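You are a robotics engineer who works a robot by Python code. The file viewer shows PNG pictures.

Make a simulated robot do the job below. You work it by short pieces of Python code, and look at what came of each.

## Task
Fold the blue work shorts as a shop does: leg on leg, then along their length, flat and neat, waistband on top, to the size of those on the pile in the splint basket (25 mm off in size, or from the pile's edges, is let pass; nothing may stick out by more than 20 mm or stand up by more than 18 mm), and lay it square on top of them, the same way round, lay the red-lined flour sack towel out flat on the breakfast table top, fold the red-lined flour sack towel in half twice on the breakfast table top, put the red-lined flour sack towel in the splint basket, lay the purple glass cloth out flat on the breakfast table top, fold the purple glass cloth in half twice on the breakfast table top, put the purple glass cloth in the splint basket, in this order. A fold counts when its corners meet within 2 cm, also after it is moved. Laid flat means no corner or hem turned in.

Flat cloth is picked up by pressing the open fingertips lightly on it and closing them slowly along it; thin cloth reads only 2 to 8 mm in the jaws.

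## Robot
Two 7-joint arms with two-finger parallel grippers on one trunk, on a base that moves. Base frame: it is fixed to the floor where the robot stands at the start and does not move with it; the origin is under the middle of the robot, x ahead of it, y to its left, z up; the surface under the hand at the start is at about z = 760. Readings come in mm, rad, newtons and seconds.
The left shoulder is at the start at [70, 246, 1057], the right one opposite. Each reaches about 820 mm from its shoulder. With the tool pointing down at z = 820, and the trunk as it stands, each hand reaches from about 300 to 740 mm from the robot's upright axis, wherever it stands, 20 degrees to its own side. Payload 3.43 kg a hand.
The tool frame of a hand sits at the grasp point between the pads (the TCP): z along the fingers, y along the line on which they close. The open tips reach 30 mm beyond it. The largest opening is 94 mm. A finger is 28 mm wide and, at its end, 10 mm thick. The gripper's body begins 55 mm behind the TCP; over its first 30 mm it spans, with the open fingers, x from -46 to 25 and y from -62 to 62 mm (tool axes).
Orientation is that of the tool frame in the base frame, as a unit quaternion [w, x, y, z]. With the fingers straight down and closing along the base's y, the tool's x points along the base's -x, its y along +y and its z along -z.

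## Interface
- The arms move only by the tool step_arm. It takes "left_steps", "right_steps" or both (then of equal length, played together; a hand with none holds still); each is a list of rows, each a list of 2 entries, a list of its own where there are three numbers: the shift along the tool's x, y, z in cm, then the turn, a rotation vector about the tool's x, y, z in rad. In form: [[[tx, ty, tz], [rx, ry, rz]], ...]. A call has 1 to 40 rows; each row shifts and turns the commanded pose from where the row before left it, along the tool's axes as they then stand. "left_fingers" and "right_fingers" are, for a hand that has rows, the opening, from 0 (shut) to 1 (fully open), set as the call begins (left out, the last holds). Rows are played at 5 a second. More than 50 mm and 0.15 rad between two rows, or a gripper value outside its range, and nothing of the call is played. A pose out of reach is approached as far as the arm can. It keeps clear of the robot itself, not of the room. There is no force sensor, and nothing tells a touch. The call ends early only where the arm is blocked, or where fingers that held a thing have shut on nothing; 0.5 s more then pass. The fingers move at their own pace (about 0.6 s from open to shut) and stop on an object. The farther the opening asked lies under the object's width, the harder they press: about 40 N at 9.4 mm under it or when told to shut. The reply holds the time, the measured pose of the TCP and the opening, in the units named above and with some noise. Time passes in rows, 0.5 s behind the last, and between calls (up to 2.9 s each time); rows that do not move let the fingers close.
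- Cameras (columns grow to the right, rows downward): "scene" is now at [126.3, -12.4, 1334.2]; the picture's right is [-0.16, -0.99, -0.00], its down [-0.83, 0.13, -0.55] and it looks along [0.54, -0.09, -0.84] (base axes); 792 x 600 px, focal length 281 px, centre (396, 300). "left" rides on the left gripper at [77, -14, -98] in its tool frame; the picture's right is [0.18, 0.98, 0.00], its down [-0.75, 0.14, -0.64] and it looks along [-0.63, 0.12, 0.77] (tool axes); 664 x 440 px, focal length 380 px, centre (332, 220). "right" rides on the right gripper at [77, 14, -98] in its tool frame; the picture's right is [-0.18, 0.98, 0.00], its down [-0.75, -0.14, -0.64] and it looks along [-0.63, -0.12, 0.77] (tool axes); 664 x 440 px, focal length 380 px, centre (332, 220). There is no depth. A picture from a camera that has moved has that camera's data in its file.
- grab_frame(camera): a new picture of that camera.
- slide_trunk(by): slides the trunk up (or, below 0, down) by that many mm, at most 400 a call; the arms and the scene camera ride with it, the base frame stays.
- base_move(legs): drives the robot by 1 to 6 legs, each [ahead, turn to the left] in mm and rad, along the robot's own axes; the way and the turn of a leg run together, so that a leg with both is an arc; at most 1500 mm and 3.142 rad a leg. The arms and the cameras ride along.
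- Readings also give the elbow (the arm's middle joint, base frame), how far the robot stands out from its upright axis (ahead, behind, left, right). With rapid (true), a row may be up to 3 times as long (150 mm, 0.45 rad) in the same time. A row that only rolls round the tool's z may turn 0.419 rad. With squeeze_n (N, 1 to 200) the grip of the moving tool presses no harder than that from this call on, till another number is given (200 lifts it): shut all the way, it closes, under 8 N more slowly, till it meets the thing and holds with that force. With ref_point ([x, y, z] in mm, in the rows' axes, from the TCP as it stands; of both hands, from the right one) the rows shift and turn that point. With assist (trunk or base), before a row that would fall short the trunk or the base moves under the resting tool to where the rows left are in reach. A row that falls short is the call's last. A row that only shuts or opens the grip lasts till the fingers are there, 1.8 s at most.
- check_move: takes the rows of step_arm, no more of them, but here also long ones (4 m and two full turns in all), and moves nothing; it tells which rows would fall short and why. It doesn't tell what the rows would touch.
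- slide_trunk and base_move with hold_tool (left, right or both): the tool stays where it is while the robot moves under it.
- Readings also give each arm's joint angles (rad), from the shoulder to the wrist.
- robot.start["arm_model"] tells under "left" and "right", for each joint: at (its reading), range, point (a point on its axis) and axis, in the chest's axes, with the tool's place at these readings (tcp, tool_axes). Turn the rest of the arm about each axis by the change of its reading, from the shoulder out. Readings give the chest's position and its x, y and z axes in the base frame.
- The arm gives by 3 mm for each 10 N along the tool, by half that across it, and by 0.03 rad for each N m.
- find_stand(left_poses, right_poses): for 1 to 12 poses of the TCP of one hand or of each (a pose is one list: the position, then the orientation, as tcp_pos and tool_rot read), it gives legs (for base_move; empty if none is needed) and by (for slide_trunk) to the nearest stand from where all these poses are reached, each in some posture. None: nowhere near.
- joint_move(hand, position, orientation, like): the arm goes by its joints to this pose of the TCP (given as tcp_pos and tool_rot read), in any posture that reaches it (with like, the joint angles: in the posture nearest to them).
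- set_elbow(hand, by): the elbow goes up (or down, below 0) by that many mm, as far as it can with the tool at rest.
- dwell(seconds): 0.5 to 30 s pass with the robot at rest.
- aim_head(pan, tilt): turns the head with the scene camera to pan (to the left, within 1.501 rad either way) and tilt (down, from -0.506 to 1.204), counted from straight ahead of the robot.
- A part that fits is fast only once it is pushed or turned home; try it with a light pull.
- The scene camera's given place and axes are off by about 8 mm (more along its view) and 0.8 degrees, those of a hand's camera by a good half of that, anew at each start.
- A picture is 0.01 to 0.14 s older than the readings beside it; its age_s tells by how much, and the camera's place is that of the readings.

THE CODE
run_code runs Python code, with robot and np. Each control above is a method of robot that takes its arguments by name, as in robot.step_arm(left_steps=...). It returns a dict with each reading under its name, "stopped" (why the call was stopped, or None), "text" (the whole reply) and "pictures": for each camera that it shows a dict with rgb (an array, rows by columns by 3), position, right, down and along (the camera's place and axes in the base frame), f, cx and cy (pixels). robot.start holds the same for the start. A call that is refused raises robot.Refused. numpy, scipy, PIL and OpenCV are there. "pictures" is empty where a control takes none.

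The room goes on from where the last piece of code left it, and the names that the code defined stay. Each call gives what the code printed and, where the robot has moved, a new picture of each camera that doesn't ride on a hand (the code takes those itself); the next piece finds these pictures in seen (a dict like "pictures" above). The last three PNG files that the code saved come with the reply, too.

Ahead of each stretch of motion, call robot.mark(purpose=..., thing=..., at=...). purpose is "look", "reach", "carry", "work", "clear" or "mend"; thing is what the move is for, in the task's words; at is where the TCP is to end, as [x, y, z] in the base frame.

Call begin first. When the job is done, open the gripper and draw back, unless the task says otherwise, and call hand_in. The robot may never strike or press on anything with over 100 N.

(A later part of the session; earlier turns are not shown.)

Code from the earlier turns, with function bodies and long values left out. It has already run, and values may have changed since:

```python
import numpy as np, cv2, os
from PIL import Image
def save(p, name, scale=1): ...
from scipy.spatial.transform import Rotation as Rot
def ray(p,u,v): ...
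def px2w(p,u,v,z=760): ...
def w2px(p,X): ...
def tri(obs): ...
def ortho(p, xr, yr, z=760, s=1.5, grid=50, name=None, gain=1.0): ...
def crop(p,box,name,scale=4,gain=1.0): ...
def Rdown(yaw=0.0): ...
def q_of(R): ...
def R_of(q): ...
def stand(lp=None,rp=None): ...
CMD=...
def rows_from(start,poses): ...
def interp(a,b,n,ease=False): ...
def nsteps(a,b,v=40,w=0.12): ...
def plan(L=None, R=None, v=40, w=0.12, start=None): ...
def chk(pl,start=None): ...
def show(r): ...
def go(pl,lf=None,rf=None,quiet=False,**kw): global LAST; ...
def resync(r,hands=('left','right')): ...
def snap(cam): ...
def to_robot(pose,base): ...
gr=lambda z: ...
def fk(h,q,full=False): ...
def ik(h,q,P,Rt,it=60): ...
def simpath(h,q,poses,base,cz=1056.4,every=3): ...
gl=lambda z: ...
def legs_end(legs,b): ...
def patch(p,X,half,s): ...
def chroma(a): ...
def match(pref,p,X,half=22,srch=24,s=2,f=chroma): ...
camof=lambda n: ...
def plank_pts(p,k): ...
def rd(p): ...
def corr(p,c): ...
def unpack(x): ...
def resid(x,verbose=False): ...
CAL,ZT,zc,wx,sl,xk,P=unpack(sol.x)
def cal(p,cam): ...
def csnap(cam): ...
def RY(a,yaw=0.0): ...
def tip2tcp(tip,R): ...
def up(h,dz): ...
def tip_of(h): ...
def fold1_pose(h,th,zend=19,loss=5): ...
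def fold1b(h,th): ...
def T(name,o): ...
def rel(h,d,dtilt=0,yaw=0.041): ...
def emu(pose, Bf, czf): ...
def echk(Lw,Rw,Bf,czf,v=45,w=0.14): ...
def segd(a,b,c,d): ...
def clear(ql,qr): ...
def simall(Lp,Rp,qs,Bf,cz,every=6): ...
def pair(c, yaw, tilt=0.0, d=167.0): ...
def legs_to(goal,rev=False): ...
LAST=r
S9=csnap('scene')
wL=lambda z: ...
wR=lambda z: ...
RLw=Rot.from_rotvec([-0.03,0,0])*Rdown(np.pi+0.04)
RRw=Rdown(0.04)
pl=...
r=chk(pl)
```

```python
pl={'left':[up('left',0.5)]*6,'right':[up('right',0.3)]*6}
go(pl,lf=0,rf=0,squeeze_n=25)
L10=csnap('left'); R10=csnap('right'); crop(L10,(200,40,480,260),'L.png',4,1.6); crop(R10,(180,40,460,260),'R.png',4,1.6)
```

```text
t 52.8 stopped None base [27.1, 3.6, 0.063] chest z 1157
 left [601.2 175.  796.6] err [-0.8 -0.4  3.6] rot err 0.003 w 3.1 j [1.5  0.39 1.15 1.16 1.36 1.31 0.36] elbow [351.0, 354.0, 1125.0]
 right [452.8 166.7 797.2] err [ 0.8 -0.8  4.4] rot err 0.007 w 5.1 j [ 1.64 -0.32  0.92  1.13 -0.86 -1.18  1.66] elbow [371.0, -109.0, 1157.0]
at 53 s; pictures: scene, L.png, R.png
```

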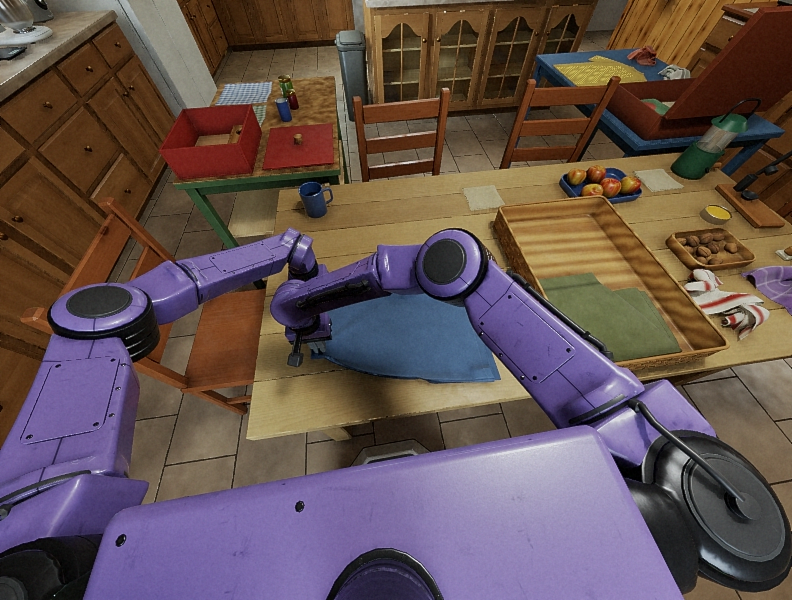

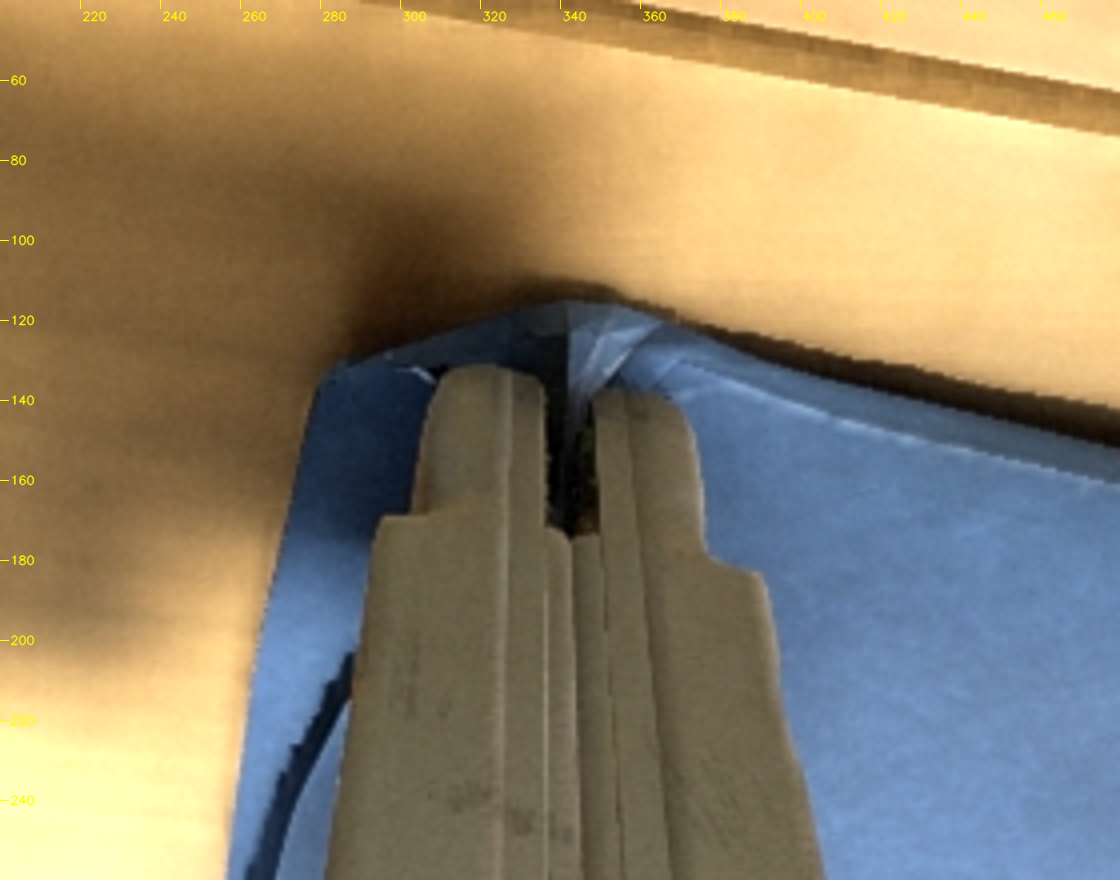

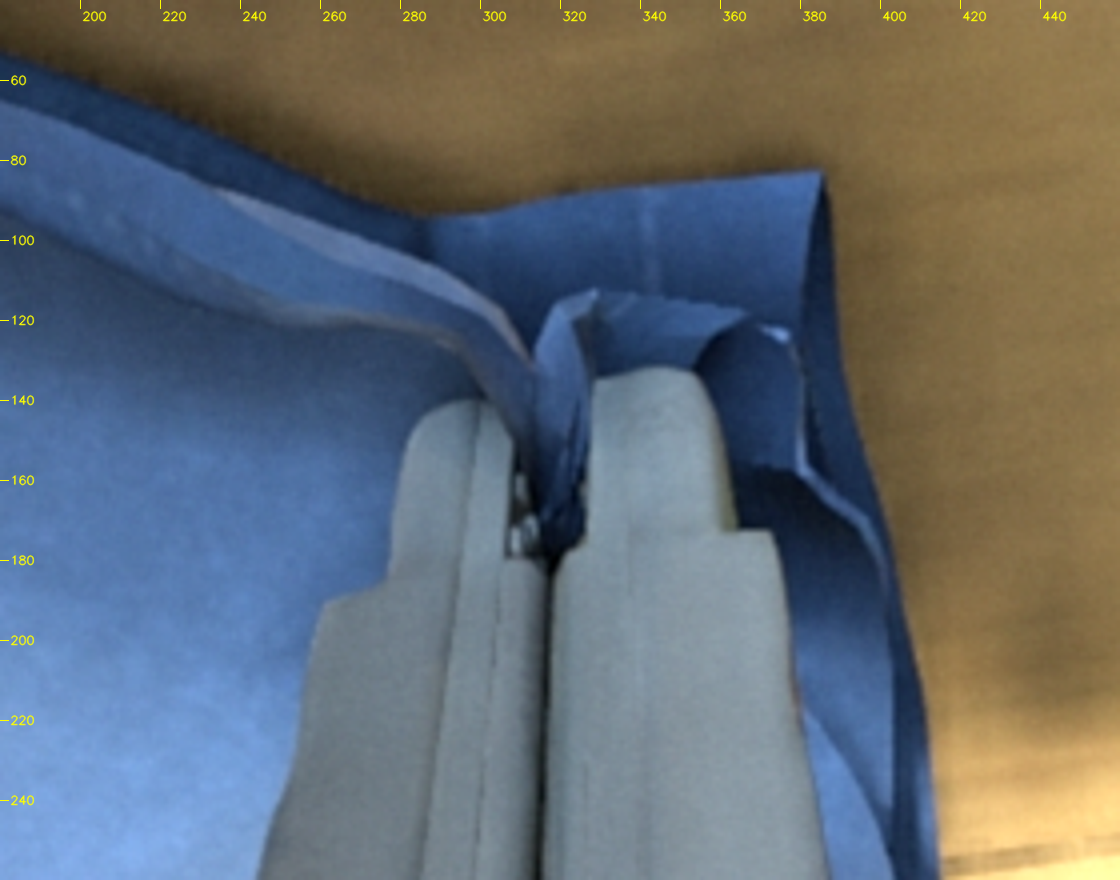

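```python
robot.mark(purpose='mend',thing='blue work shorts',at=[452,176,792])
pl={'left':[up('left',1.0)]*3+[up('left',4),up('left',14),up('left',24)],'right':[up('right',1.0)]*3+[up('right',4),up('right',14),up('right',24)]}
go(pl,lf=0.48,rf=0.48)
L11=csnap('left'); R11=csnap('right'); crop(L11,(170,20,500,280),'L.png',3,1.6); crop(R11,(150,20,480,280),'R.png',3,1.6)
def two(pa,pb,xr,yr,z,s=3,name='o3.png',gain=1.3):
    ortho(pa,xr,yr,z=z,name='ta.png',s=s,gain=gain,grid=25 if s>=3 else 50); ortho(pb,xr,yr,z=z,name='tb.png',s=s,gain=gain,grid=25 if s>=3 else 50)
    Image.fromarray(np.hstack([np.array(Image.open('ta.png')),np.array(Image.open('tb.png'))])).save(name); os.remove('ta.png'); os.remove('tb.png')
two(L11,R11,(400,680),(100,300),764)
```

```text
t 54.6 stopped None base [27.1, 3.6, 0.063] chest z 1157
 left [601.8 175.8 817.4] err [-0.2  0.4  0.4] rot err 0.003 w 45.2 j [1.55 0.41 1.15 1.21 1.36 1.34 0.37] elbow [349.0, 361.0, 1138.0]
 right [451.8 167.4 816.5] err [-0.2 -0.1 -0.3] rot err 0.006 w 45.2 j [ 1.7  -0.3   0.93  1.19 -0.83 -1.19  1.67] elbow [372.0, -113.0, 1174.0]
at 55 s; pictures: scene, L.png, R.png, o3.png
```

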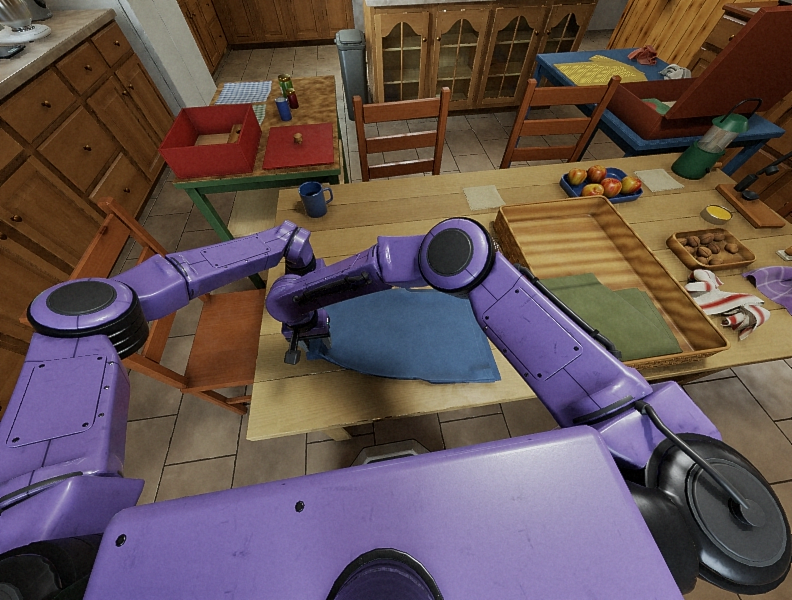

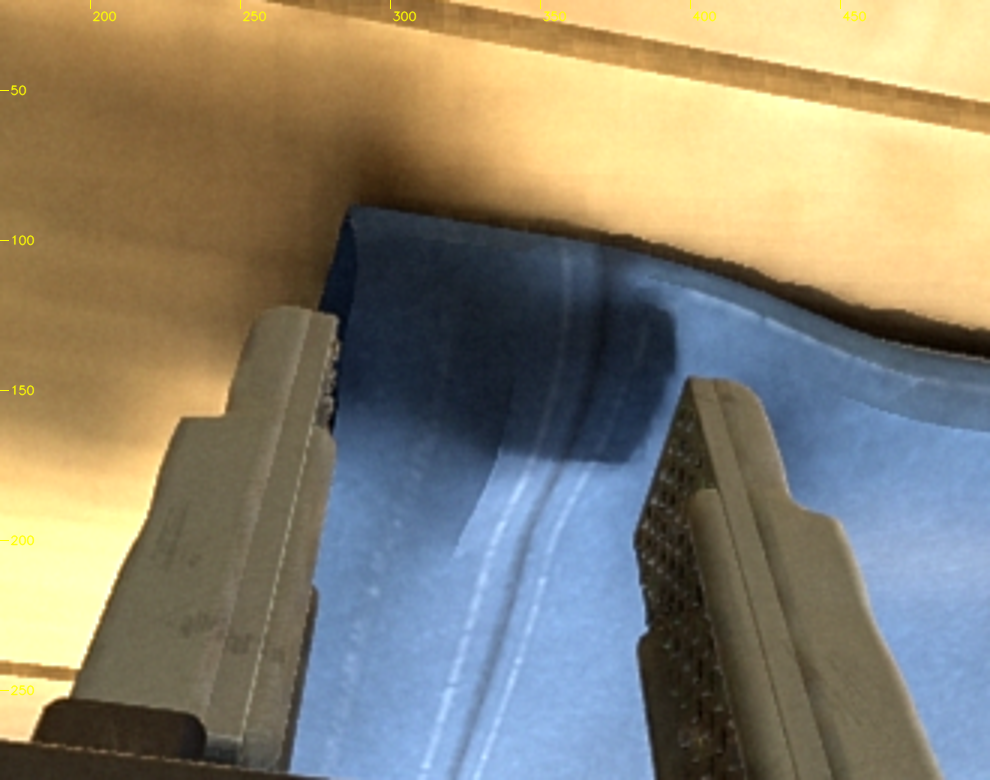

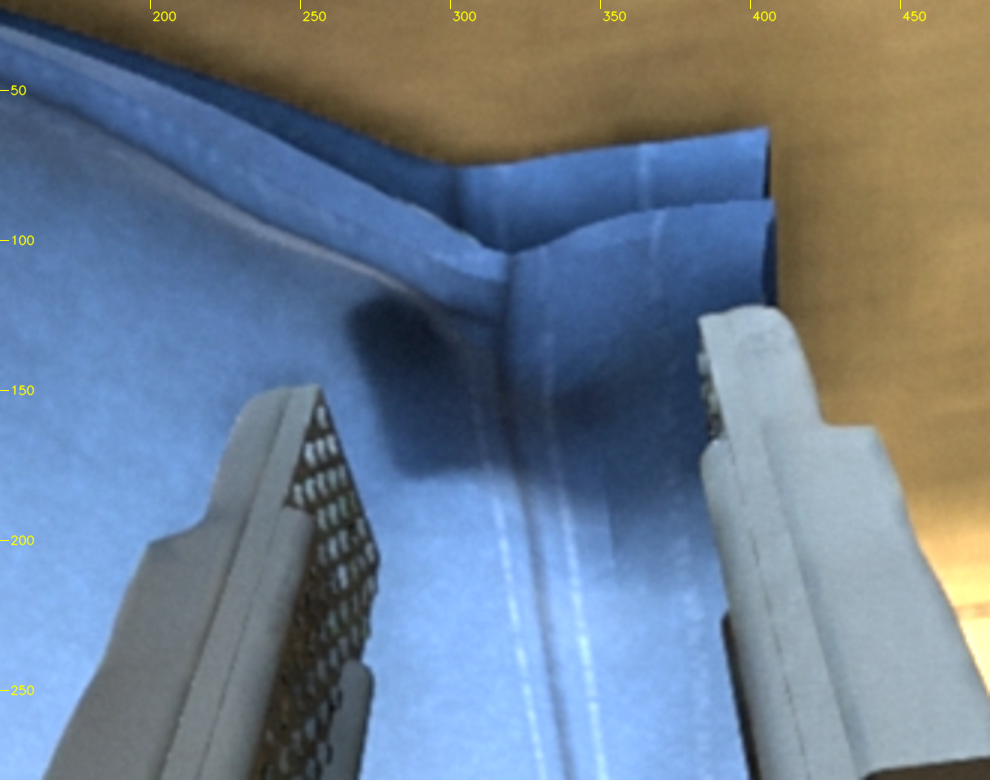

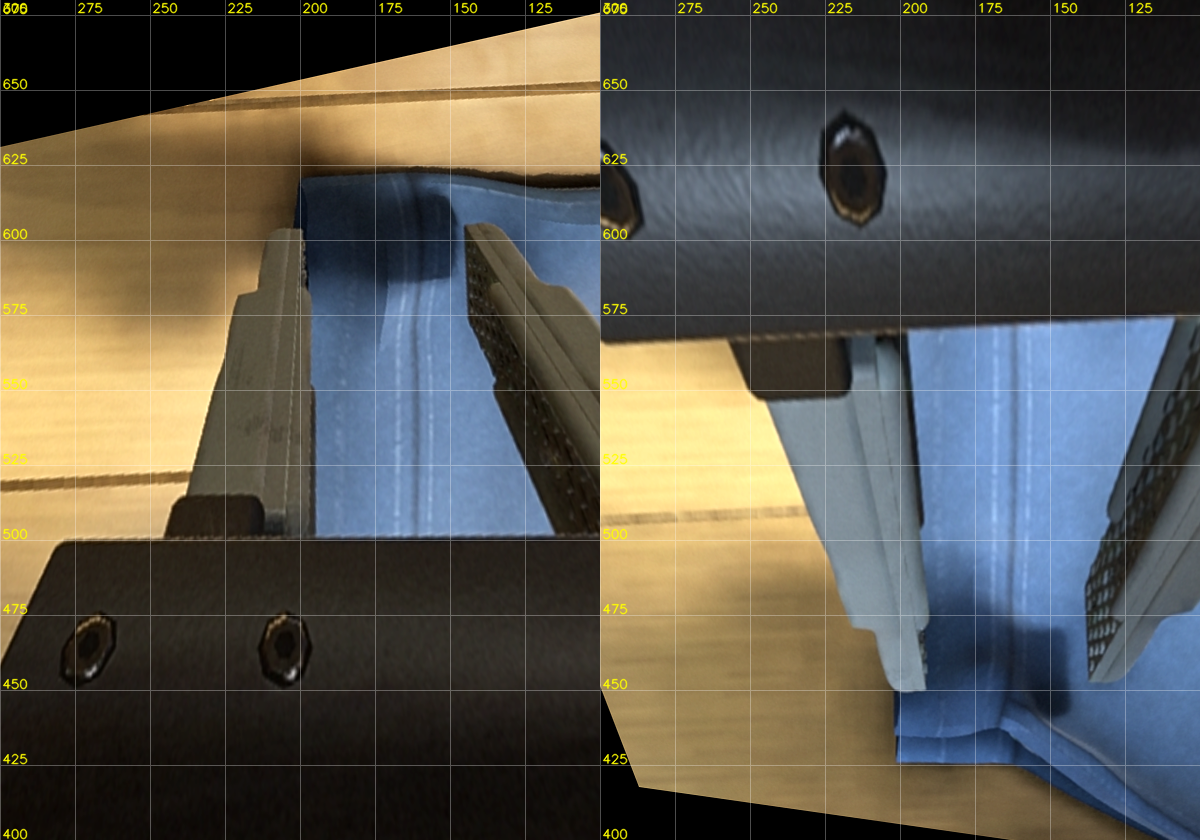

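```python
Zv=np.array([0,0,1.])
def tiltR(n,alpha,yaw):
    n=np.array([n[0],n[1],0.]); n/=np.linalg.norm(n)
    return Rot.from_rotvec(alpha*np.cross(n,Zv))*Rdown(yaw)
def scoop_pose(pin,n,yaw,g,alpha,dz,gz=None,zt=None):
    # pin: xy of the inner pad's tip edge when the opening is g; the outer tip is dz above the table when the opening is gz
    n=np.array([n[0],n[1],0.]); n/=np.linalg.norm(n); gz=g if gz is None else gz; zt=ZT if zt is None else zt
    tip=np.array([pin[0],pin[1],0.])-n*np.cos(alpha)*g/2
    tip[2]=zt+dz+(gz/2+5)*np.sin(alpha)+5*(1-np.cos(alpha))
    return tip2tcp(tip,tiltR(n,alpha,yaw))
SC={'left':dict(pin=(603,152.5),n=(0,-1),yaw=np.pi),'right':dict(pin=(453,151.5),n=(0,-1),yaw=0.0)}
a1=np.radians(8.4)
pl=plan(*[[scoop_pose(**SC[h],g=56,alpha=a1,dz=16,gz=44),scoop_pose(**SC[h],g=56,alpha=a1,dz=-1.2,gz=44)] for h in ('left','right')],v=[12,6],w=0.08)
r=chk(pl)
if 'every row' in r['text']:
    go(pl,lf=56/94,rf=56/94)
    L12=csnap('left'); R12=csnap('right'); crop(L12,(170,20,500,280),'L.png',3,1.6); crop(R12,(150,20,480,280),'R.png',3,1.6)
    print([tip_of(h) for h in CMD])
```

```text
every row is in reach
t 56.2 stopped None base [27.1, 3.6, 0.063] chest z 1157
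 left [602.6 184.2 795.5] err [-0.4 -0.4  5.5] rot err 0.013 w 56.1 j [1.47 0.46 1.2  1.17 1.42 1.26 0.25] elbow [342.0, 373.0, 1117.0]
 right [452.3 183.5 794.7] err [-0.7 -0.1  4.7] rot err 0.007 w 55.8 j [ 1.4  -0.4   1.15  0.86 -1.02 -1.59  1.81] elbow [352.0, -86.0, 1101.0]
[array([603.        , 180.19962532, 760.35296932]), array([453.        , 179.19962532, 760.35296932])]
at 56 s; pictures: scene, L.png, R.png
```

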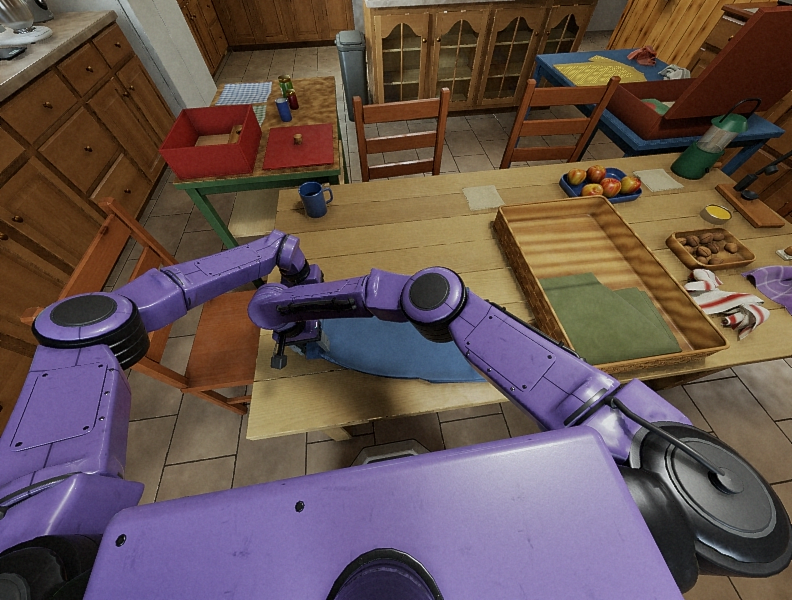

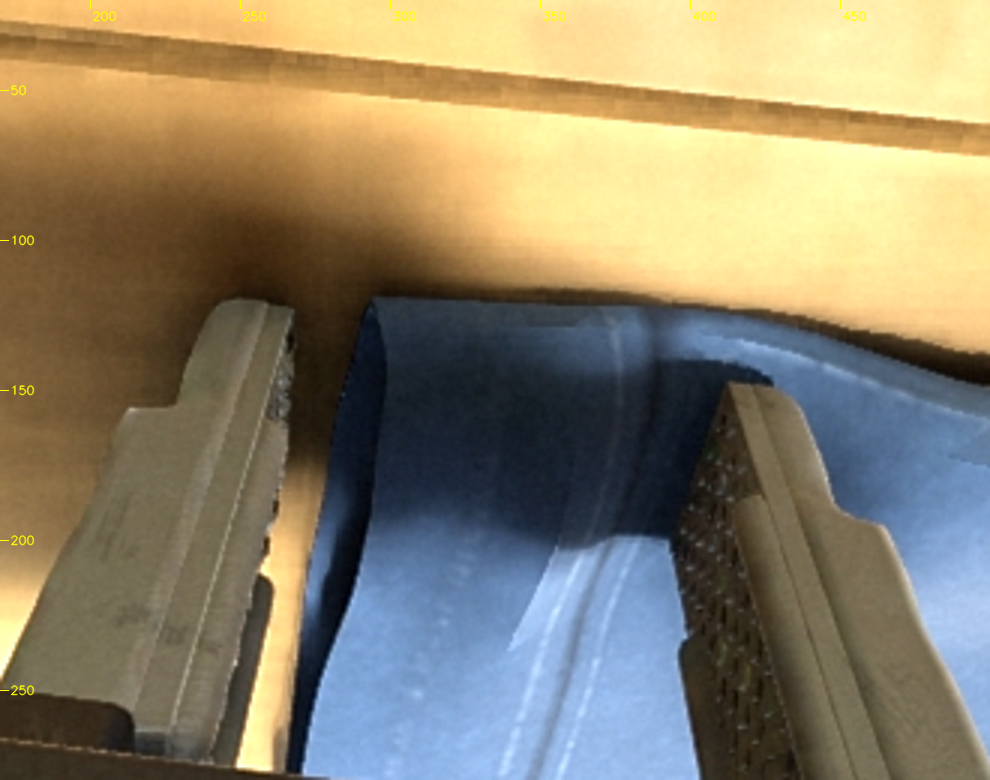

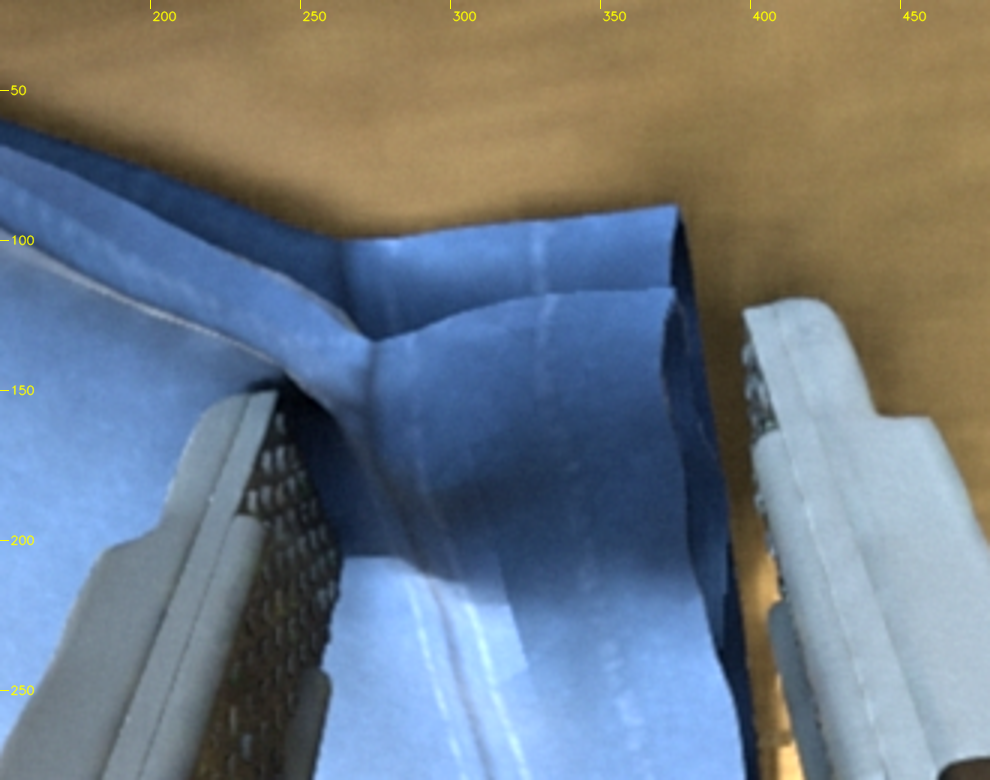

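```python
ZTT={'left':760.7,'right':760.0}
SC={'left':dict(pin=(603,150),n=(0,-1),yaw=np.pi),'right':dict(pin=(453,149),n=(0,-1),yaw=0.0)}
def sp(h,g,adeg,gz,dz=-1.3): return scoop_pose(**SC[h],g=g,alpha=np.radians(adeg),dz=dz,gz=gz,zt=ZTT[h])
robot.mark(purpose='reach',thing='blue work shorts',at=[453,160,792])
H2=('left','right')
go(plan(*[[sp(h,56,6.7,38)] for h in H2],v=6,w=0.05))
pl=plan(*[[sp(h,38,10.7,22)] for h in H2],v=5,w=0.05); pl={h:[CMD[h]]+pl[h] for h in pl}
go(pl,lf=38/94,rf=38/94)
L12=csnap('left'); R12=csnap('right'); crop(L12,(170,20,500,280),'L.png',3,1.6); crop(R12,(150,20,480,280),'R.png',3,1.6)
```

```text
t 56.9 stopped None base [27.1, 3.6, 0.063] chest z 1156
 left [602.8 183.1 794.6] err [-0.2  1.8  2.6] rot err 0.012 w 56.4 j [1.48 0.44 1.18 1.16 1.41 1.27 0.27] elbow [344.0, 368.0, 1119.0]
 right [452.3 182.3 793.8] err [-0.7  2.   2.5] rot err 0.006 w 56.1 j [ 1.41 -0.36  1.15  0.92 -1.04 -1.55  1.82] elbow [358.0, -95.0, 1103.0]
!! time: 59.6
left_tcp_pos: [604.0, 175.7, 795.4]
left_tool_rot: [0.088, 0.996, 0.001, 0.0]
left_gripper_width: 36.7
left_joint angles: [1.454, 0.463, 1.222, 1.171, 1.447, 1.243, 0.241]
left_elbow: [342.0, 373.0, 1114.0]
right_tcp_pos: [453.8, 174.5, 794.1]
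right_tool_rot: [-0.001, 0.002, 0.996, -0.085]
right_gripper_width: 36.0
right_joint angles: [1.419, -0.387, 1.126, 0.887, -0.99, -1.609, 1.833]
right_elbow: [354.0, -89.0, 1104.0]
left joints allow a turn about the tool's z of: [3.142, -2.793]
right joints allow a turn about the tool's z of: [1.047, -4.887]
trunk travel left (down, up): [-736.0, 104.0]
robot x, y, heading: [27.1, 3.6, 0.062]
stands out: [690.0, 270.0, 430.0, 320.0]
chest position: [25.3, 2.7, 1156.1]
chest axes: [[0.9982, 0.0599, -0.0004], [-0.0599, 0.9982, 0.0005], [0.0004, -0.0005, 1.0]]
head pan, tilt: [-0.15, 1.0]
stopped in row 3 (left hand): the held thing left the tool; the commanded pose is now the measured one
t 59.6 stopped stopped in row 3 (left hand): the held thing left the tool; the commanded pose is now the measured one base [27.1, 3.6, 0.062] chest z 1156
 left [604.  175.7 795.4] err [1.  1.5 3.5] rot err 0.011 w 36.7 j [1.45 0.46 1.22 1.17 1.45 1.24 0.24] elbow [342.0, 373.0, 1114.0]
 right [453.8 174.5 794.1] err [0.8 1.3 2.9] rot err 0.017 w 36.0 j [ 1.42 -0.39  1.13  0.89 -0.99 -1.61  1.83] elbow [354.0, -89.0, 1104.0]
at 60 s; pictures: scene, L.png, R.png
```

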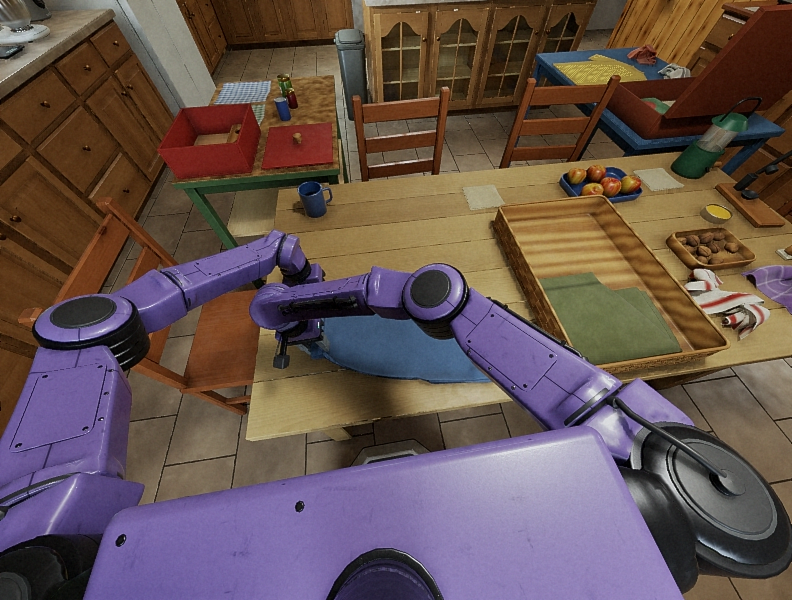

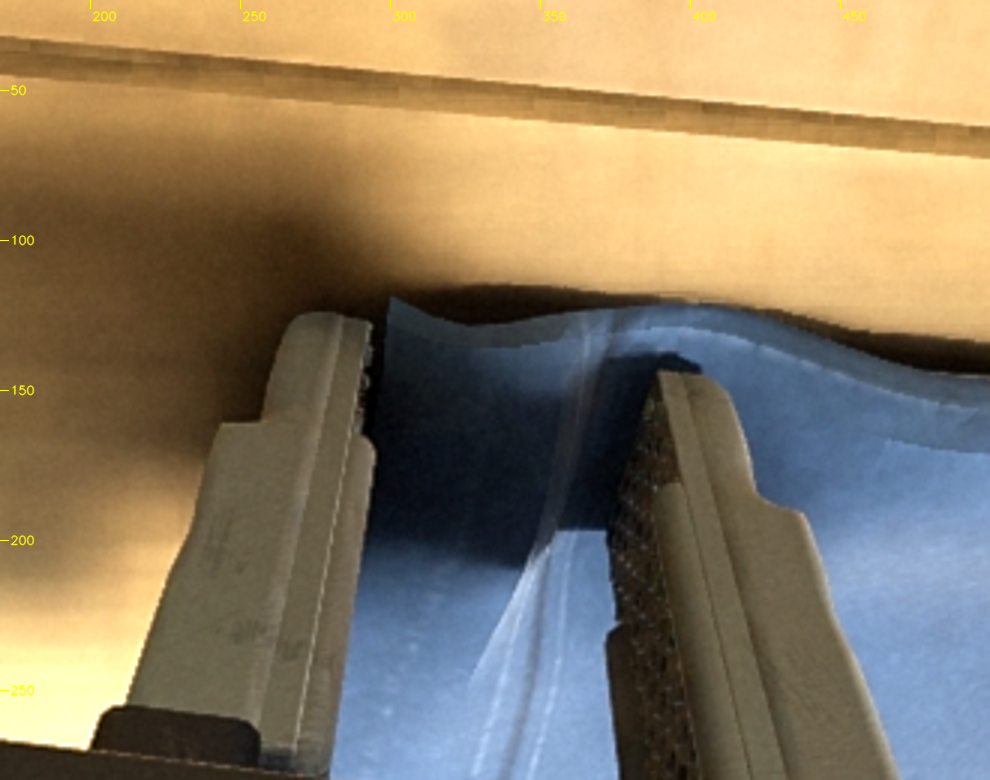

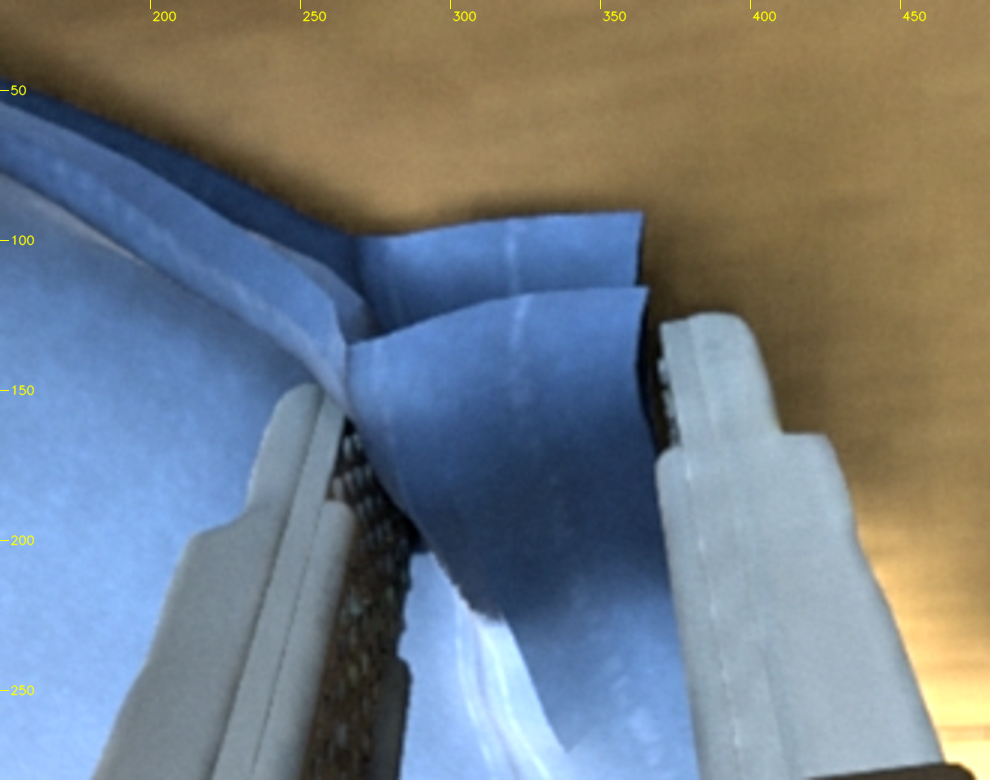

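```python
resync(LAST)
def go2(pl,**kw):
    # like go, but takes up the measured pose if the call was cut short
    r=go(pl,quiet=True,**kw) if False else None
    global LAST
    a={h+'_steps':rows_from(CMD[h],pl[h]) for h in pl}
    for k,h in (('lf','left'),('rf','right')):
        if kw.get(k) is not None: a[h+'_fingers']=float(kw[k])
    r=robot.step_arm(**a,**{k:v for k,v in kw.items() if k not in('lf','rf')}); LAST=r
    for h in pl: CMD[h]=(np.asarray(pl[h][-1][0],float),pl[h][-1][1])
    show(r)
    if r['stopped']: resync(r)
    return r
pl=plan(*[[sp(h,37,11.5,22,-0.8),sp(h,22,12,22,-0.8),sp(h,22,20,8,-0.8)] for h in H2],v=7,w=0.06)
r=go2(pl,lf=22/94,rf=22/94)
L13=csnap('left'); R13=csnap('right'); crop(L13,(170,20,500,280),'L.png',3,1.6); crop(R13,(150,20,480,280),'R.png',3,1.6)
```

```text
t 61.9 stopped stopped in row 6 (right hand): the held thing left the tool; the commanded pose is now the measured one base [27.1, 3.6, 0.063] chest z 1155
 left [601.8 175.2 796. ] err [-1.2  4.6  4.5] rot err 0.016 w 22.1 j [1.39 0.53 1.31 1.17 1.56 1.19 0.14] elbow [331.0, 390.0, 1100.0]
 right [451.8 167.8 793.8] err [-1.2 -1.8  3. ] rot err 0.119 w 22.4 j [ 1.39 -0.4   1.16  0.86 -1.01 -1.72  1.87] elbow [351.0, -87.0, 1096.0]
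at 62 s; pictures: scene, L.png, R.png
```

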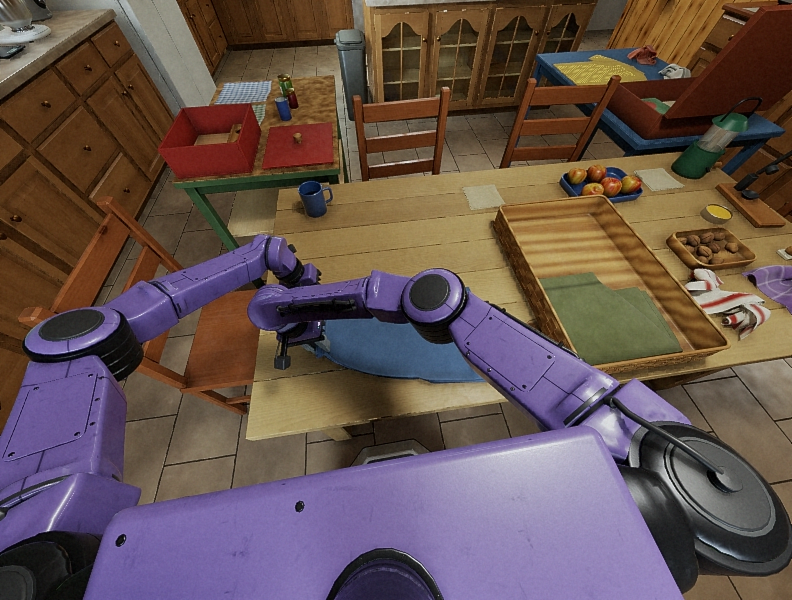

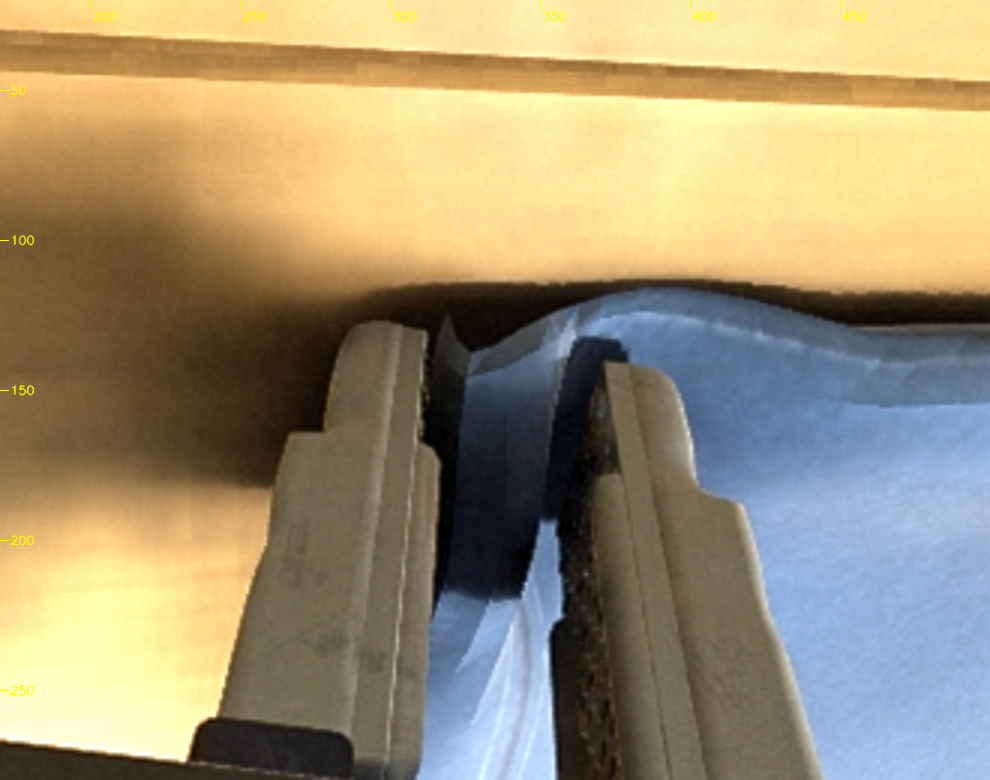

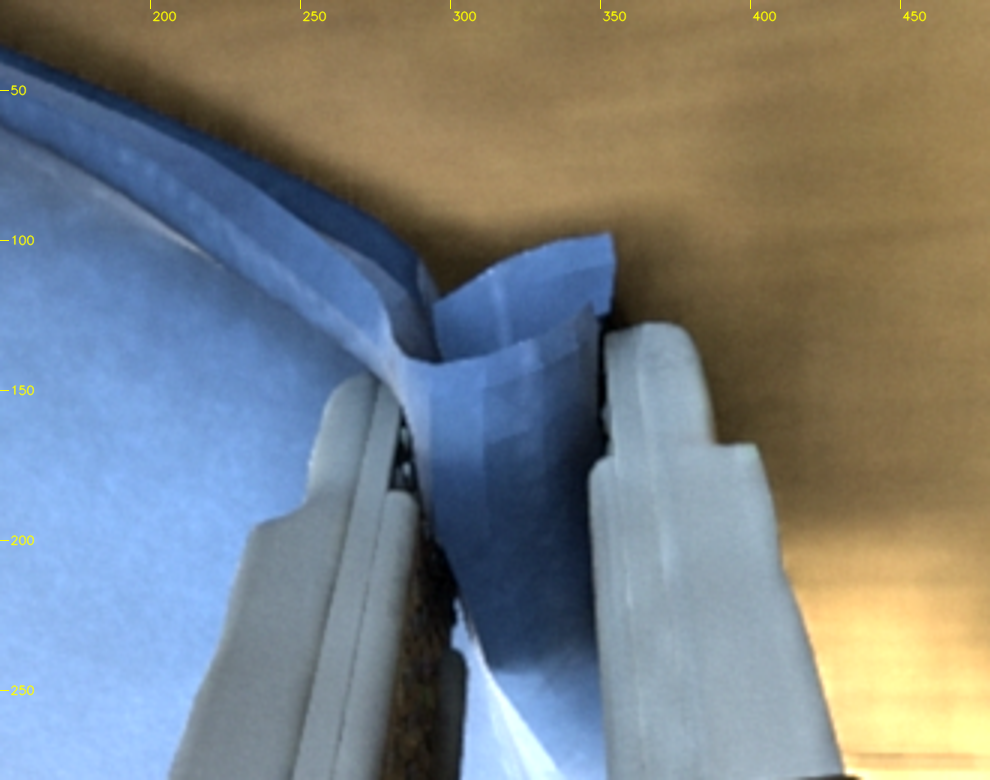

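```python
pl={h:[(CMD[h][0]+[0,-1.5,-2.0],CMD[h][1])]*4 for h in H2}
r=go2(pl,lf=0,rf=0,squeeze_n=30)
L14=csnap('left'); R14=csnap('right'); crop(L14,(200,40,480,260),'L.png',4,1.6); crop(R14,(180,40,460,260),'R.png',4,1.6)
```

```text
t 63.0 stopped None base [27.1, 3.7, 0.063] chest z 1155
 left [602.9 172.2 797.7] err [ 1.1 -1.5  3.7] rot err 0.011 w 7.1 j [1.39 0.52 1.32 1.17 1.56 1.19 0.13] elbow [331.0, 389.0, 1100.0]
 right [453.  166.2 794. ] err [ 1.2 -0.1  2.2] rot err 0.009 w 11.9 j [ 1.39 -0.39  1.16  0.86 -1.01 -1.71  1.87] elbow [351.0, -87.0, 1096.0]
at 63 s; pictures: scene, L.png, R.png
```

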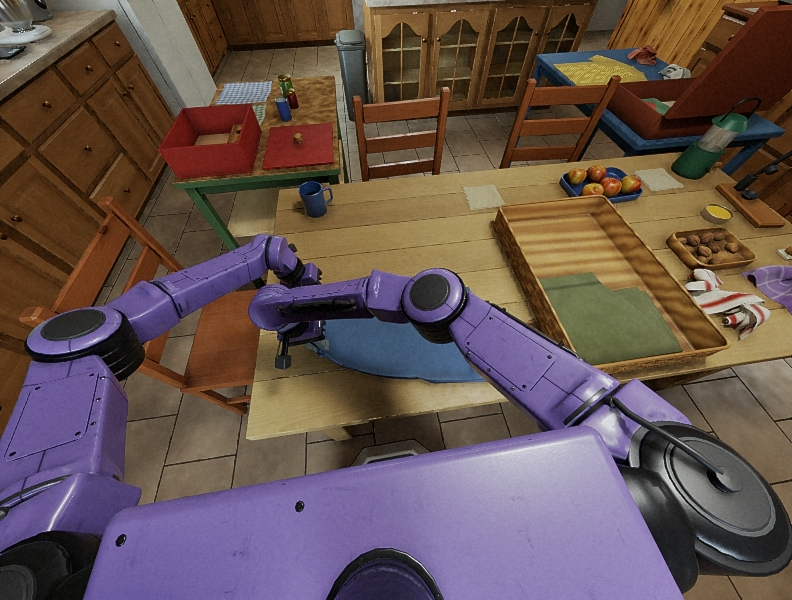

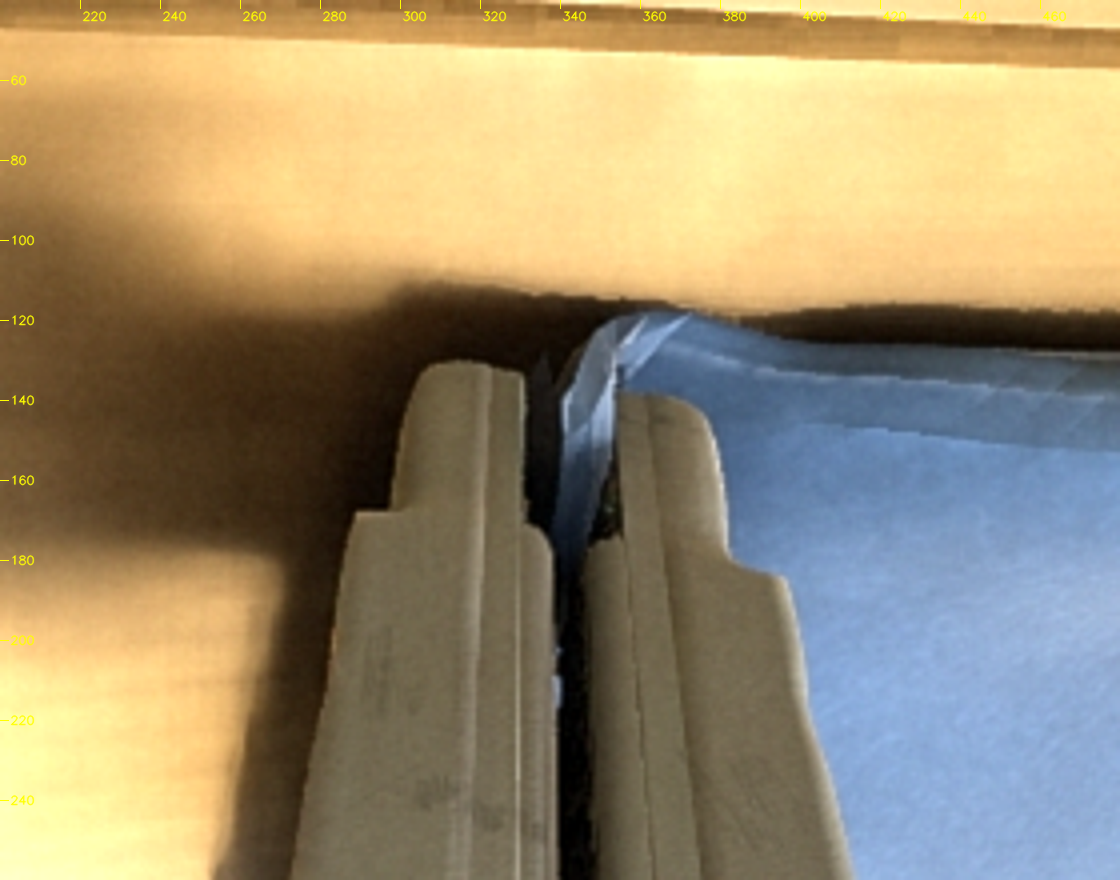

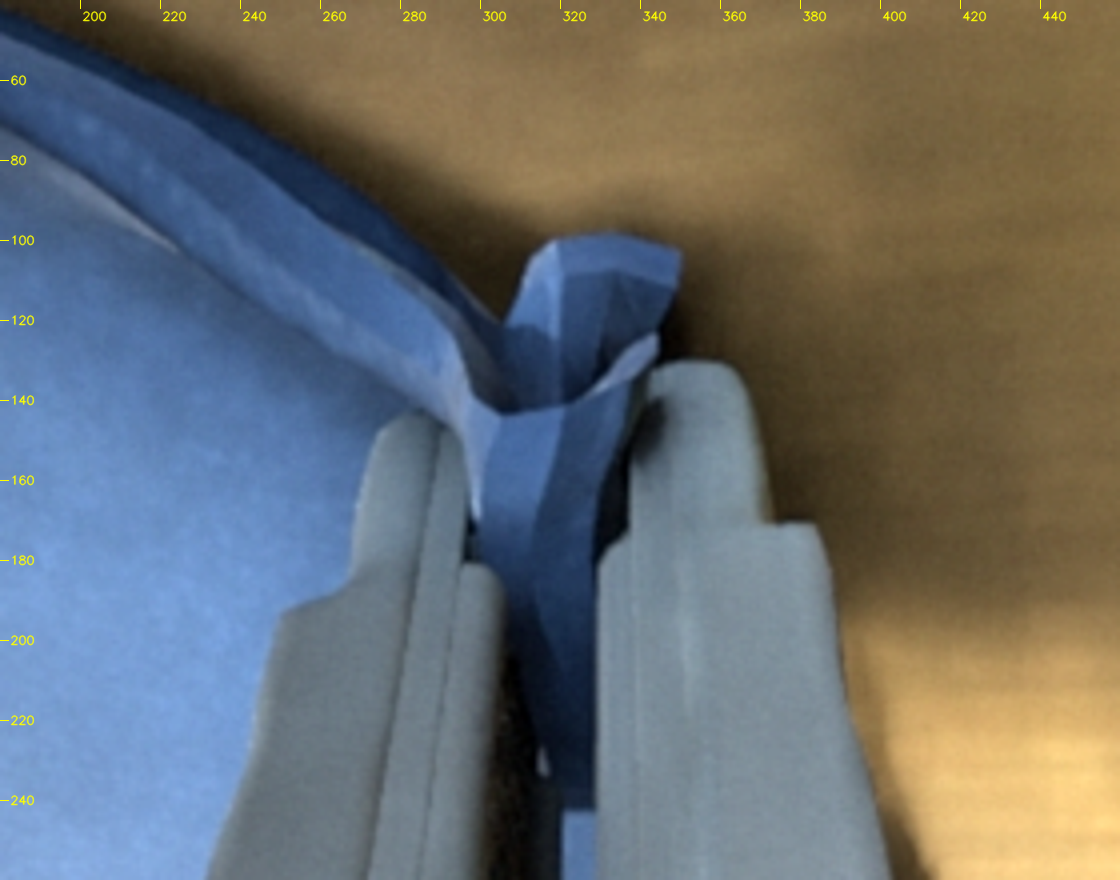

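```python
robot.mark(purpose='carry',thing='blue work shorts',at=[575,-620,830])
r=robot.slide_trunk(by=100); LAST=r; resync(r); show(r)
DW=150.5
def smooth(wps,n):
    # wps: rows of numbers; a smooth curve through them, n samples
    from scipy.interpolate import PchipInterpolator
    w=np.array(wps,float); d=np.r_[0,np.cumsum(np.linalg.norm(np.diff(w[:,:3],axis=0),axis=1)+250*np.abs(np.diff(w[:,3:],axis=0)).sum(1))]
    f=PchipInterpolator(d,w); s=np.linspace(0,1,n+1)[1:]; s=0.55*s+0.45*(0.5-0.5*np.cos(np.pi*s))
    return f(s*d[-1])
c0=(tip_of('left')+tip_of('right'))/2; print(c0)
W=smooth([[*c0,-np.pi/2+0.02,0.29],[522,90,990,-1.5,0.12],[505,20,1130,-1.35,0.0],[490,5,1230,-0.8,0],[480,25,1295,0.06,0]],30)
def pairpl(W,d):
    ps=[pair(w[:3],w[3],w[4],d=d) for w in W]
    return {'left':[p[0] for p in ps],'right':[p[1] for p in ps]}
pl=pairpl(W,DW)
print([np.round((CMD[h][1].inv()*pl[h][0][1]).magnitude(),3) for h in H2],[np.round(pl[h][0][0]-CMD[h][0],1) for h in H2])
r=chk(pl)
```

```text
t 64.8 stopped None base [27.1, 3.6, 0.063] chest z 1254
 left [603.5 173.5 891.5] err [0. 0. 0.] rot err 0.000 w 6.1 j [1.39 0.52 1.31 1.16 1.56 1.19 0.14] elbow [331.0, 388.0, 1198.0]
 right [453.8 166.4 890.3] err [0. 0. 0.] rot err 0.000 w 11.2 j [ 1.38 -0.39  1.16  0.87 -1.02 -1.71  1.87] elbow [352.0, -88.0, 1195.0]
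[528.71031997 161.55451113 862.14341529]
[np.float64(0.609), np.float64(0.503)] [array([  0.3, -25.3,  11.4]), array([ -0.4, -21.5,  12.6])]
every row is in reach
at 65 s; pictures: scene
```

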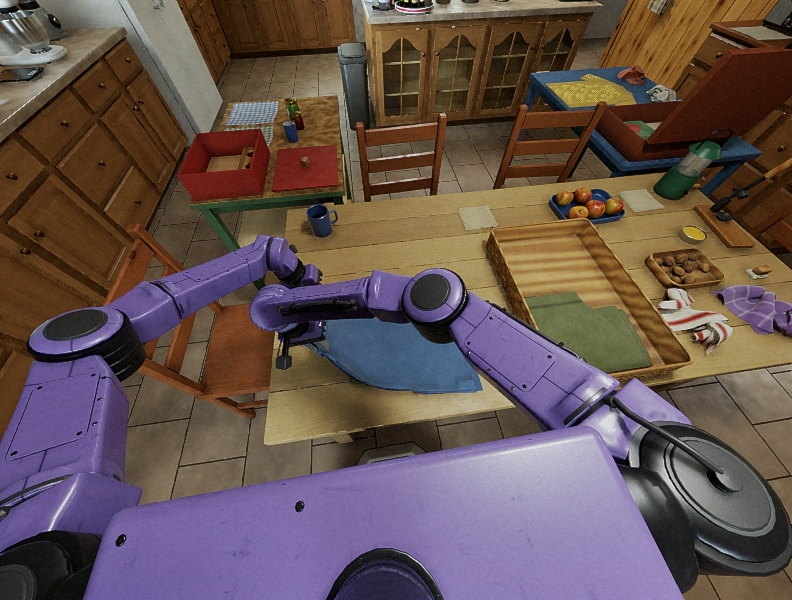

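```python
W=smooth([[*c0,-np.pi/2+0.01,-0.29],[522,90,990,-1.5,-0.15],[505,20,1130,-1.35,-0.05],[490,5,1230,-0.8,0],[480,25,1295,0.06,0]],30)
pl=pairpl(W,DW)
def maxstep(pl):
    out={}
    for h in pl:
        rw=rows_from(CMD[h],pl[h]); out[h]=(round(max(np.linalg.norm(x[0]) for x in rw)*10,1),round(max(np.linalg.norm(x[1]) for x in rw),3))
    return out
print(maxstep(pl)); r=chk(pl)
if 'every row' in r['text']:
    go2(pl)
    S10=csnap('scene'); L15=csnap('left'); R15=csnap('right'); save(L15,'L.png',1.2); save(R15,'R.png',1.2)
```

```text
{'left': (np.float64(28.5), np.float64(0.1)), 'right': (np.float64(30.2), np.float64(0.1))}
every row is in reach
t 71.7 stopped None base [27.1, 3.6, 0.063] chest z 1255
 left [ 476.2  101.8 1326.3] err [0.7 1.7 1.3] rot err 0.011 w 5.8 j [2.34 0.44 1.35 1.5  1.5  2.16 1.85] elbow [276.0, 361.0, 1441.0]
 right [ 483.6  -49.5 1325. ] err [-0.9  0.6 -0. ] rot err 0.004 w 9.5 j [ 2.08  0.48  1.68  1.53 -0.15 -2.48  0.56] elbow [351.0, -332.0, 1389.0]
at 74 s; pictures: scene, L.png, R.png
```

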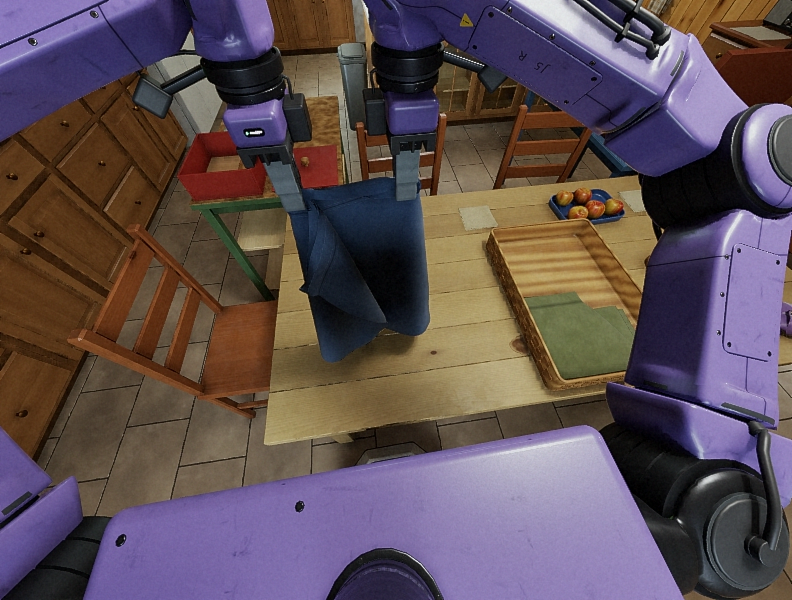

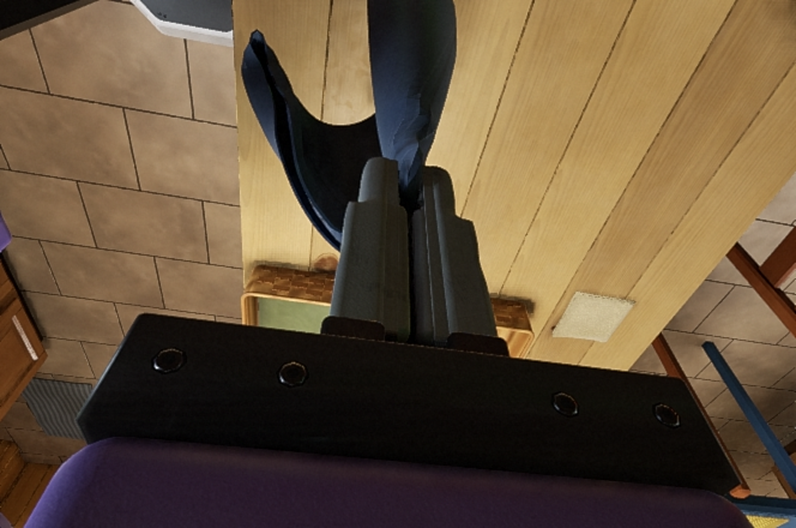

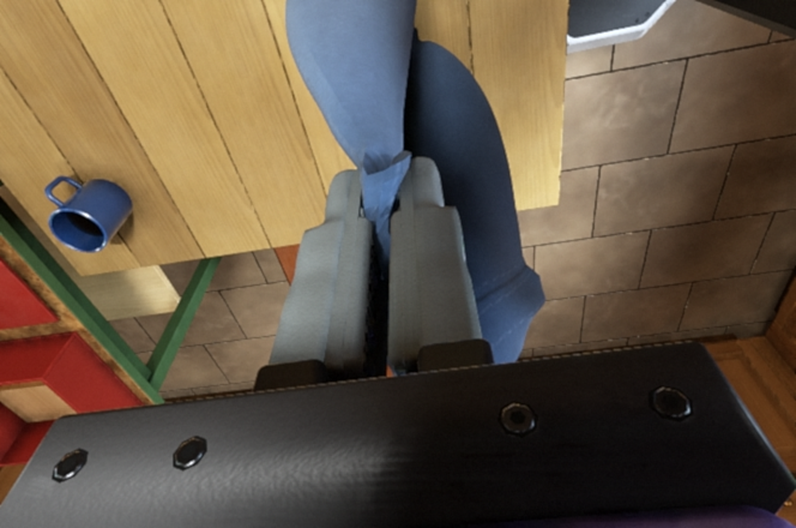

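```python
crop(S10,(250,140,470,390),'c1.png',5,2.2); crop(L15,(170,0,430,240),'c2.png',4,2.2); crop(R15,(200,0,480,320),'c3.png',4,1.5)
```

```text
at 74 s; pictures: c1.png, c2.png, c3.png
```

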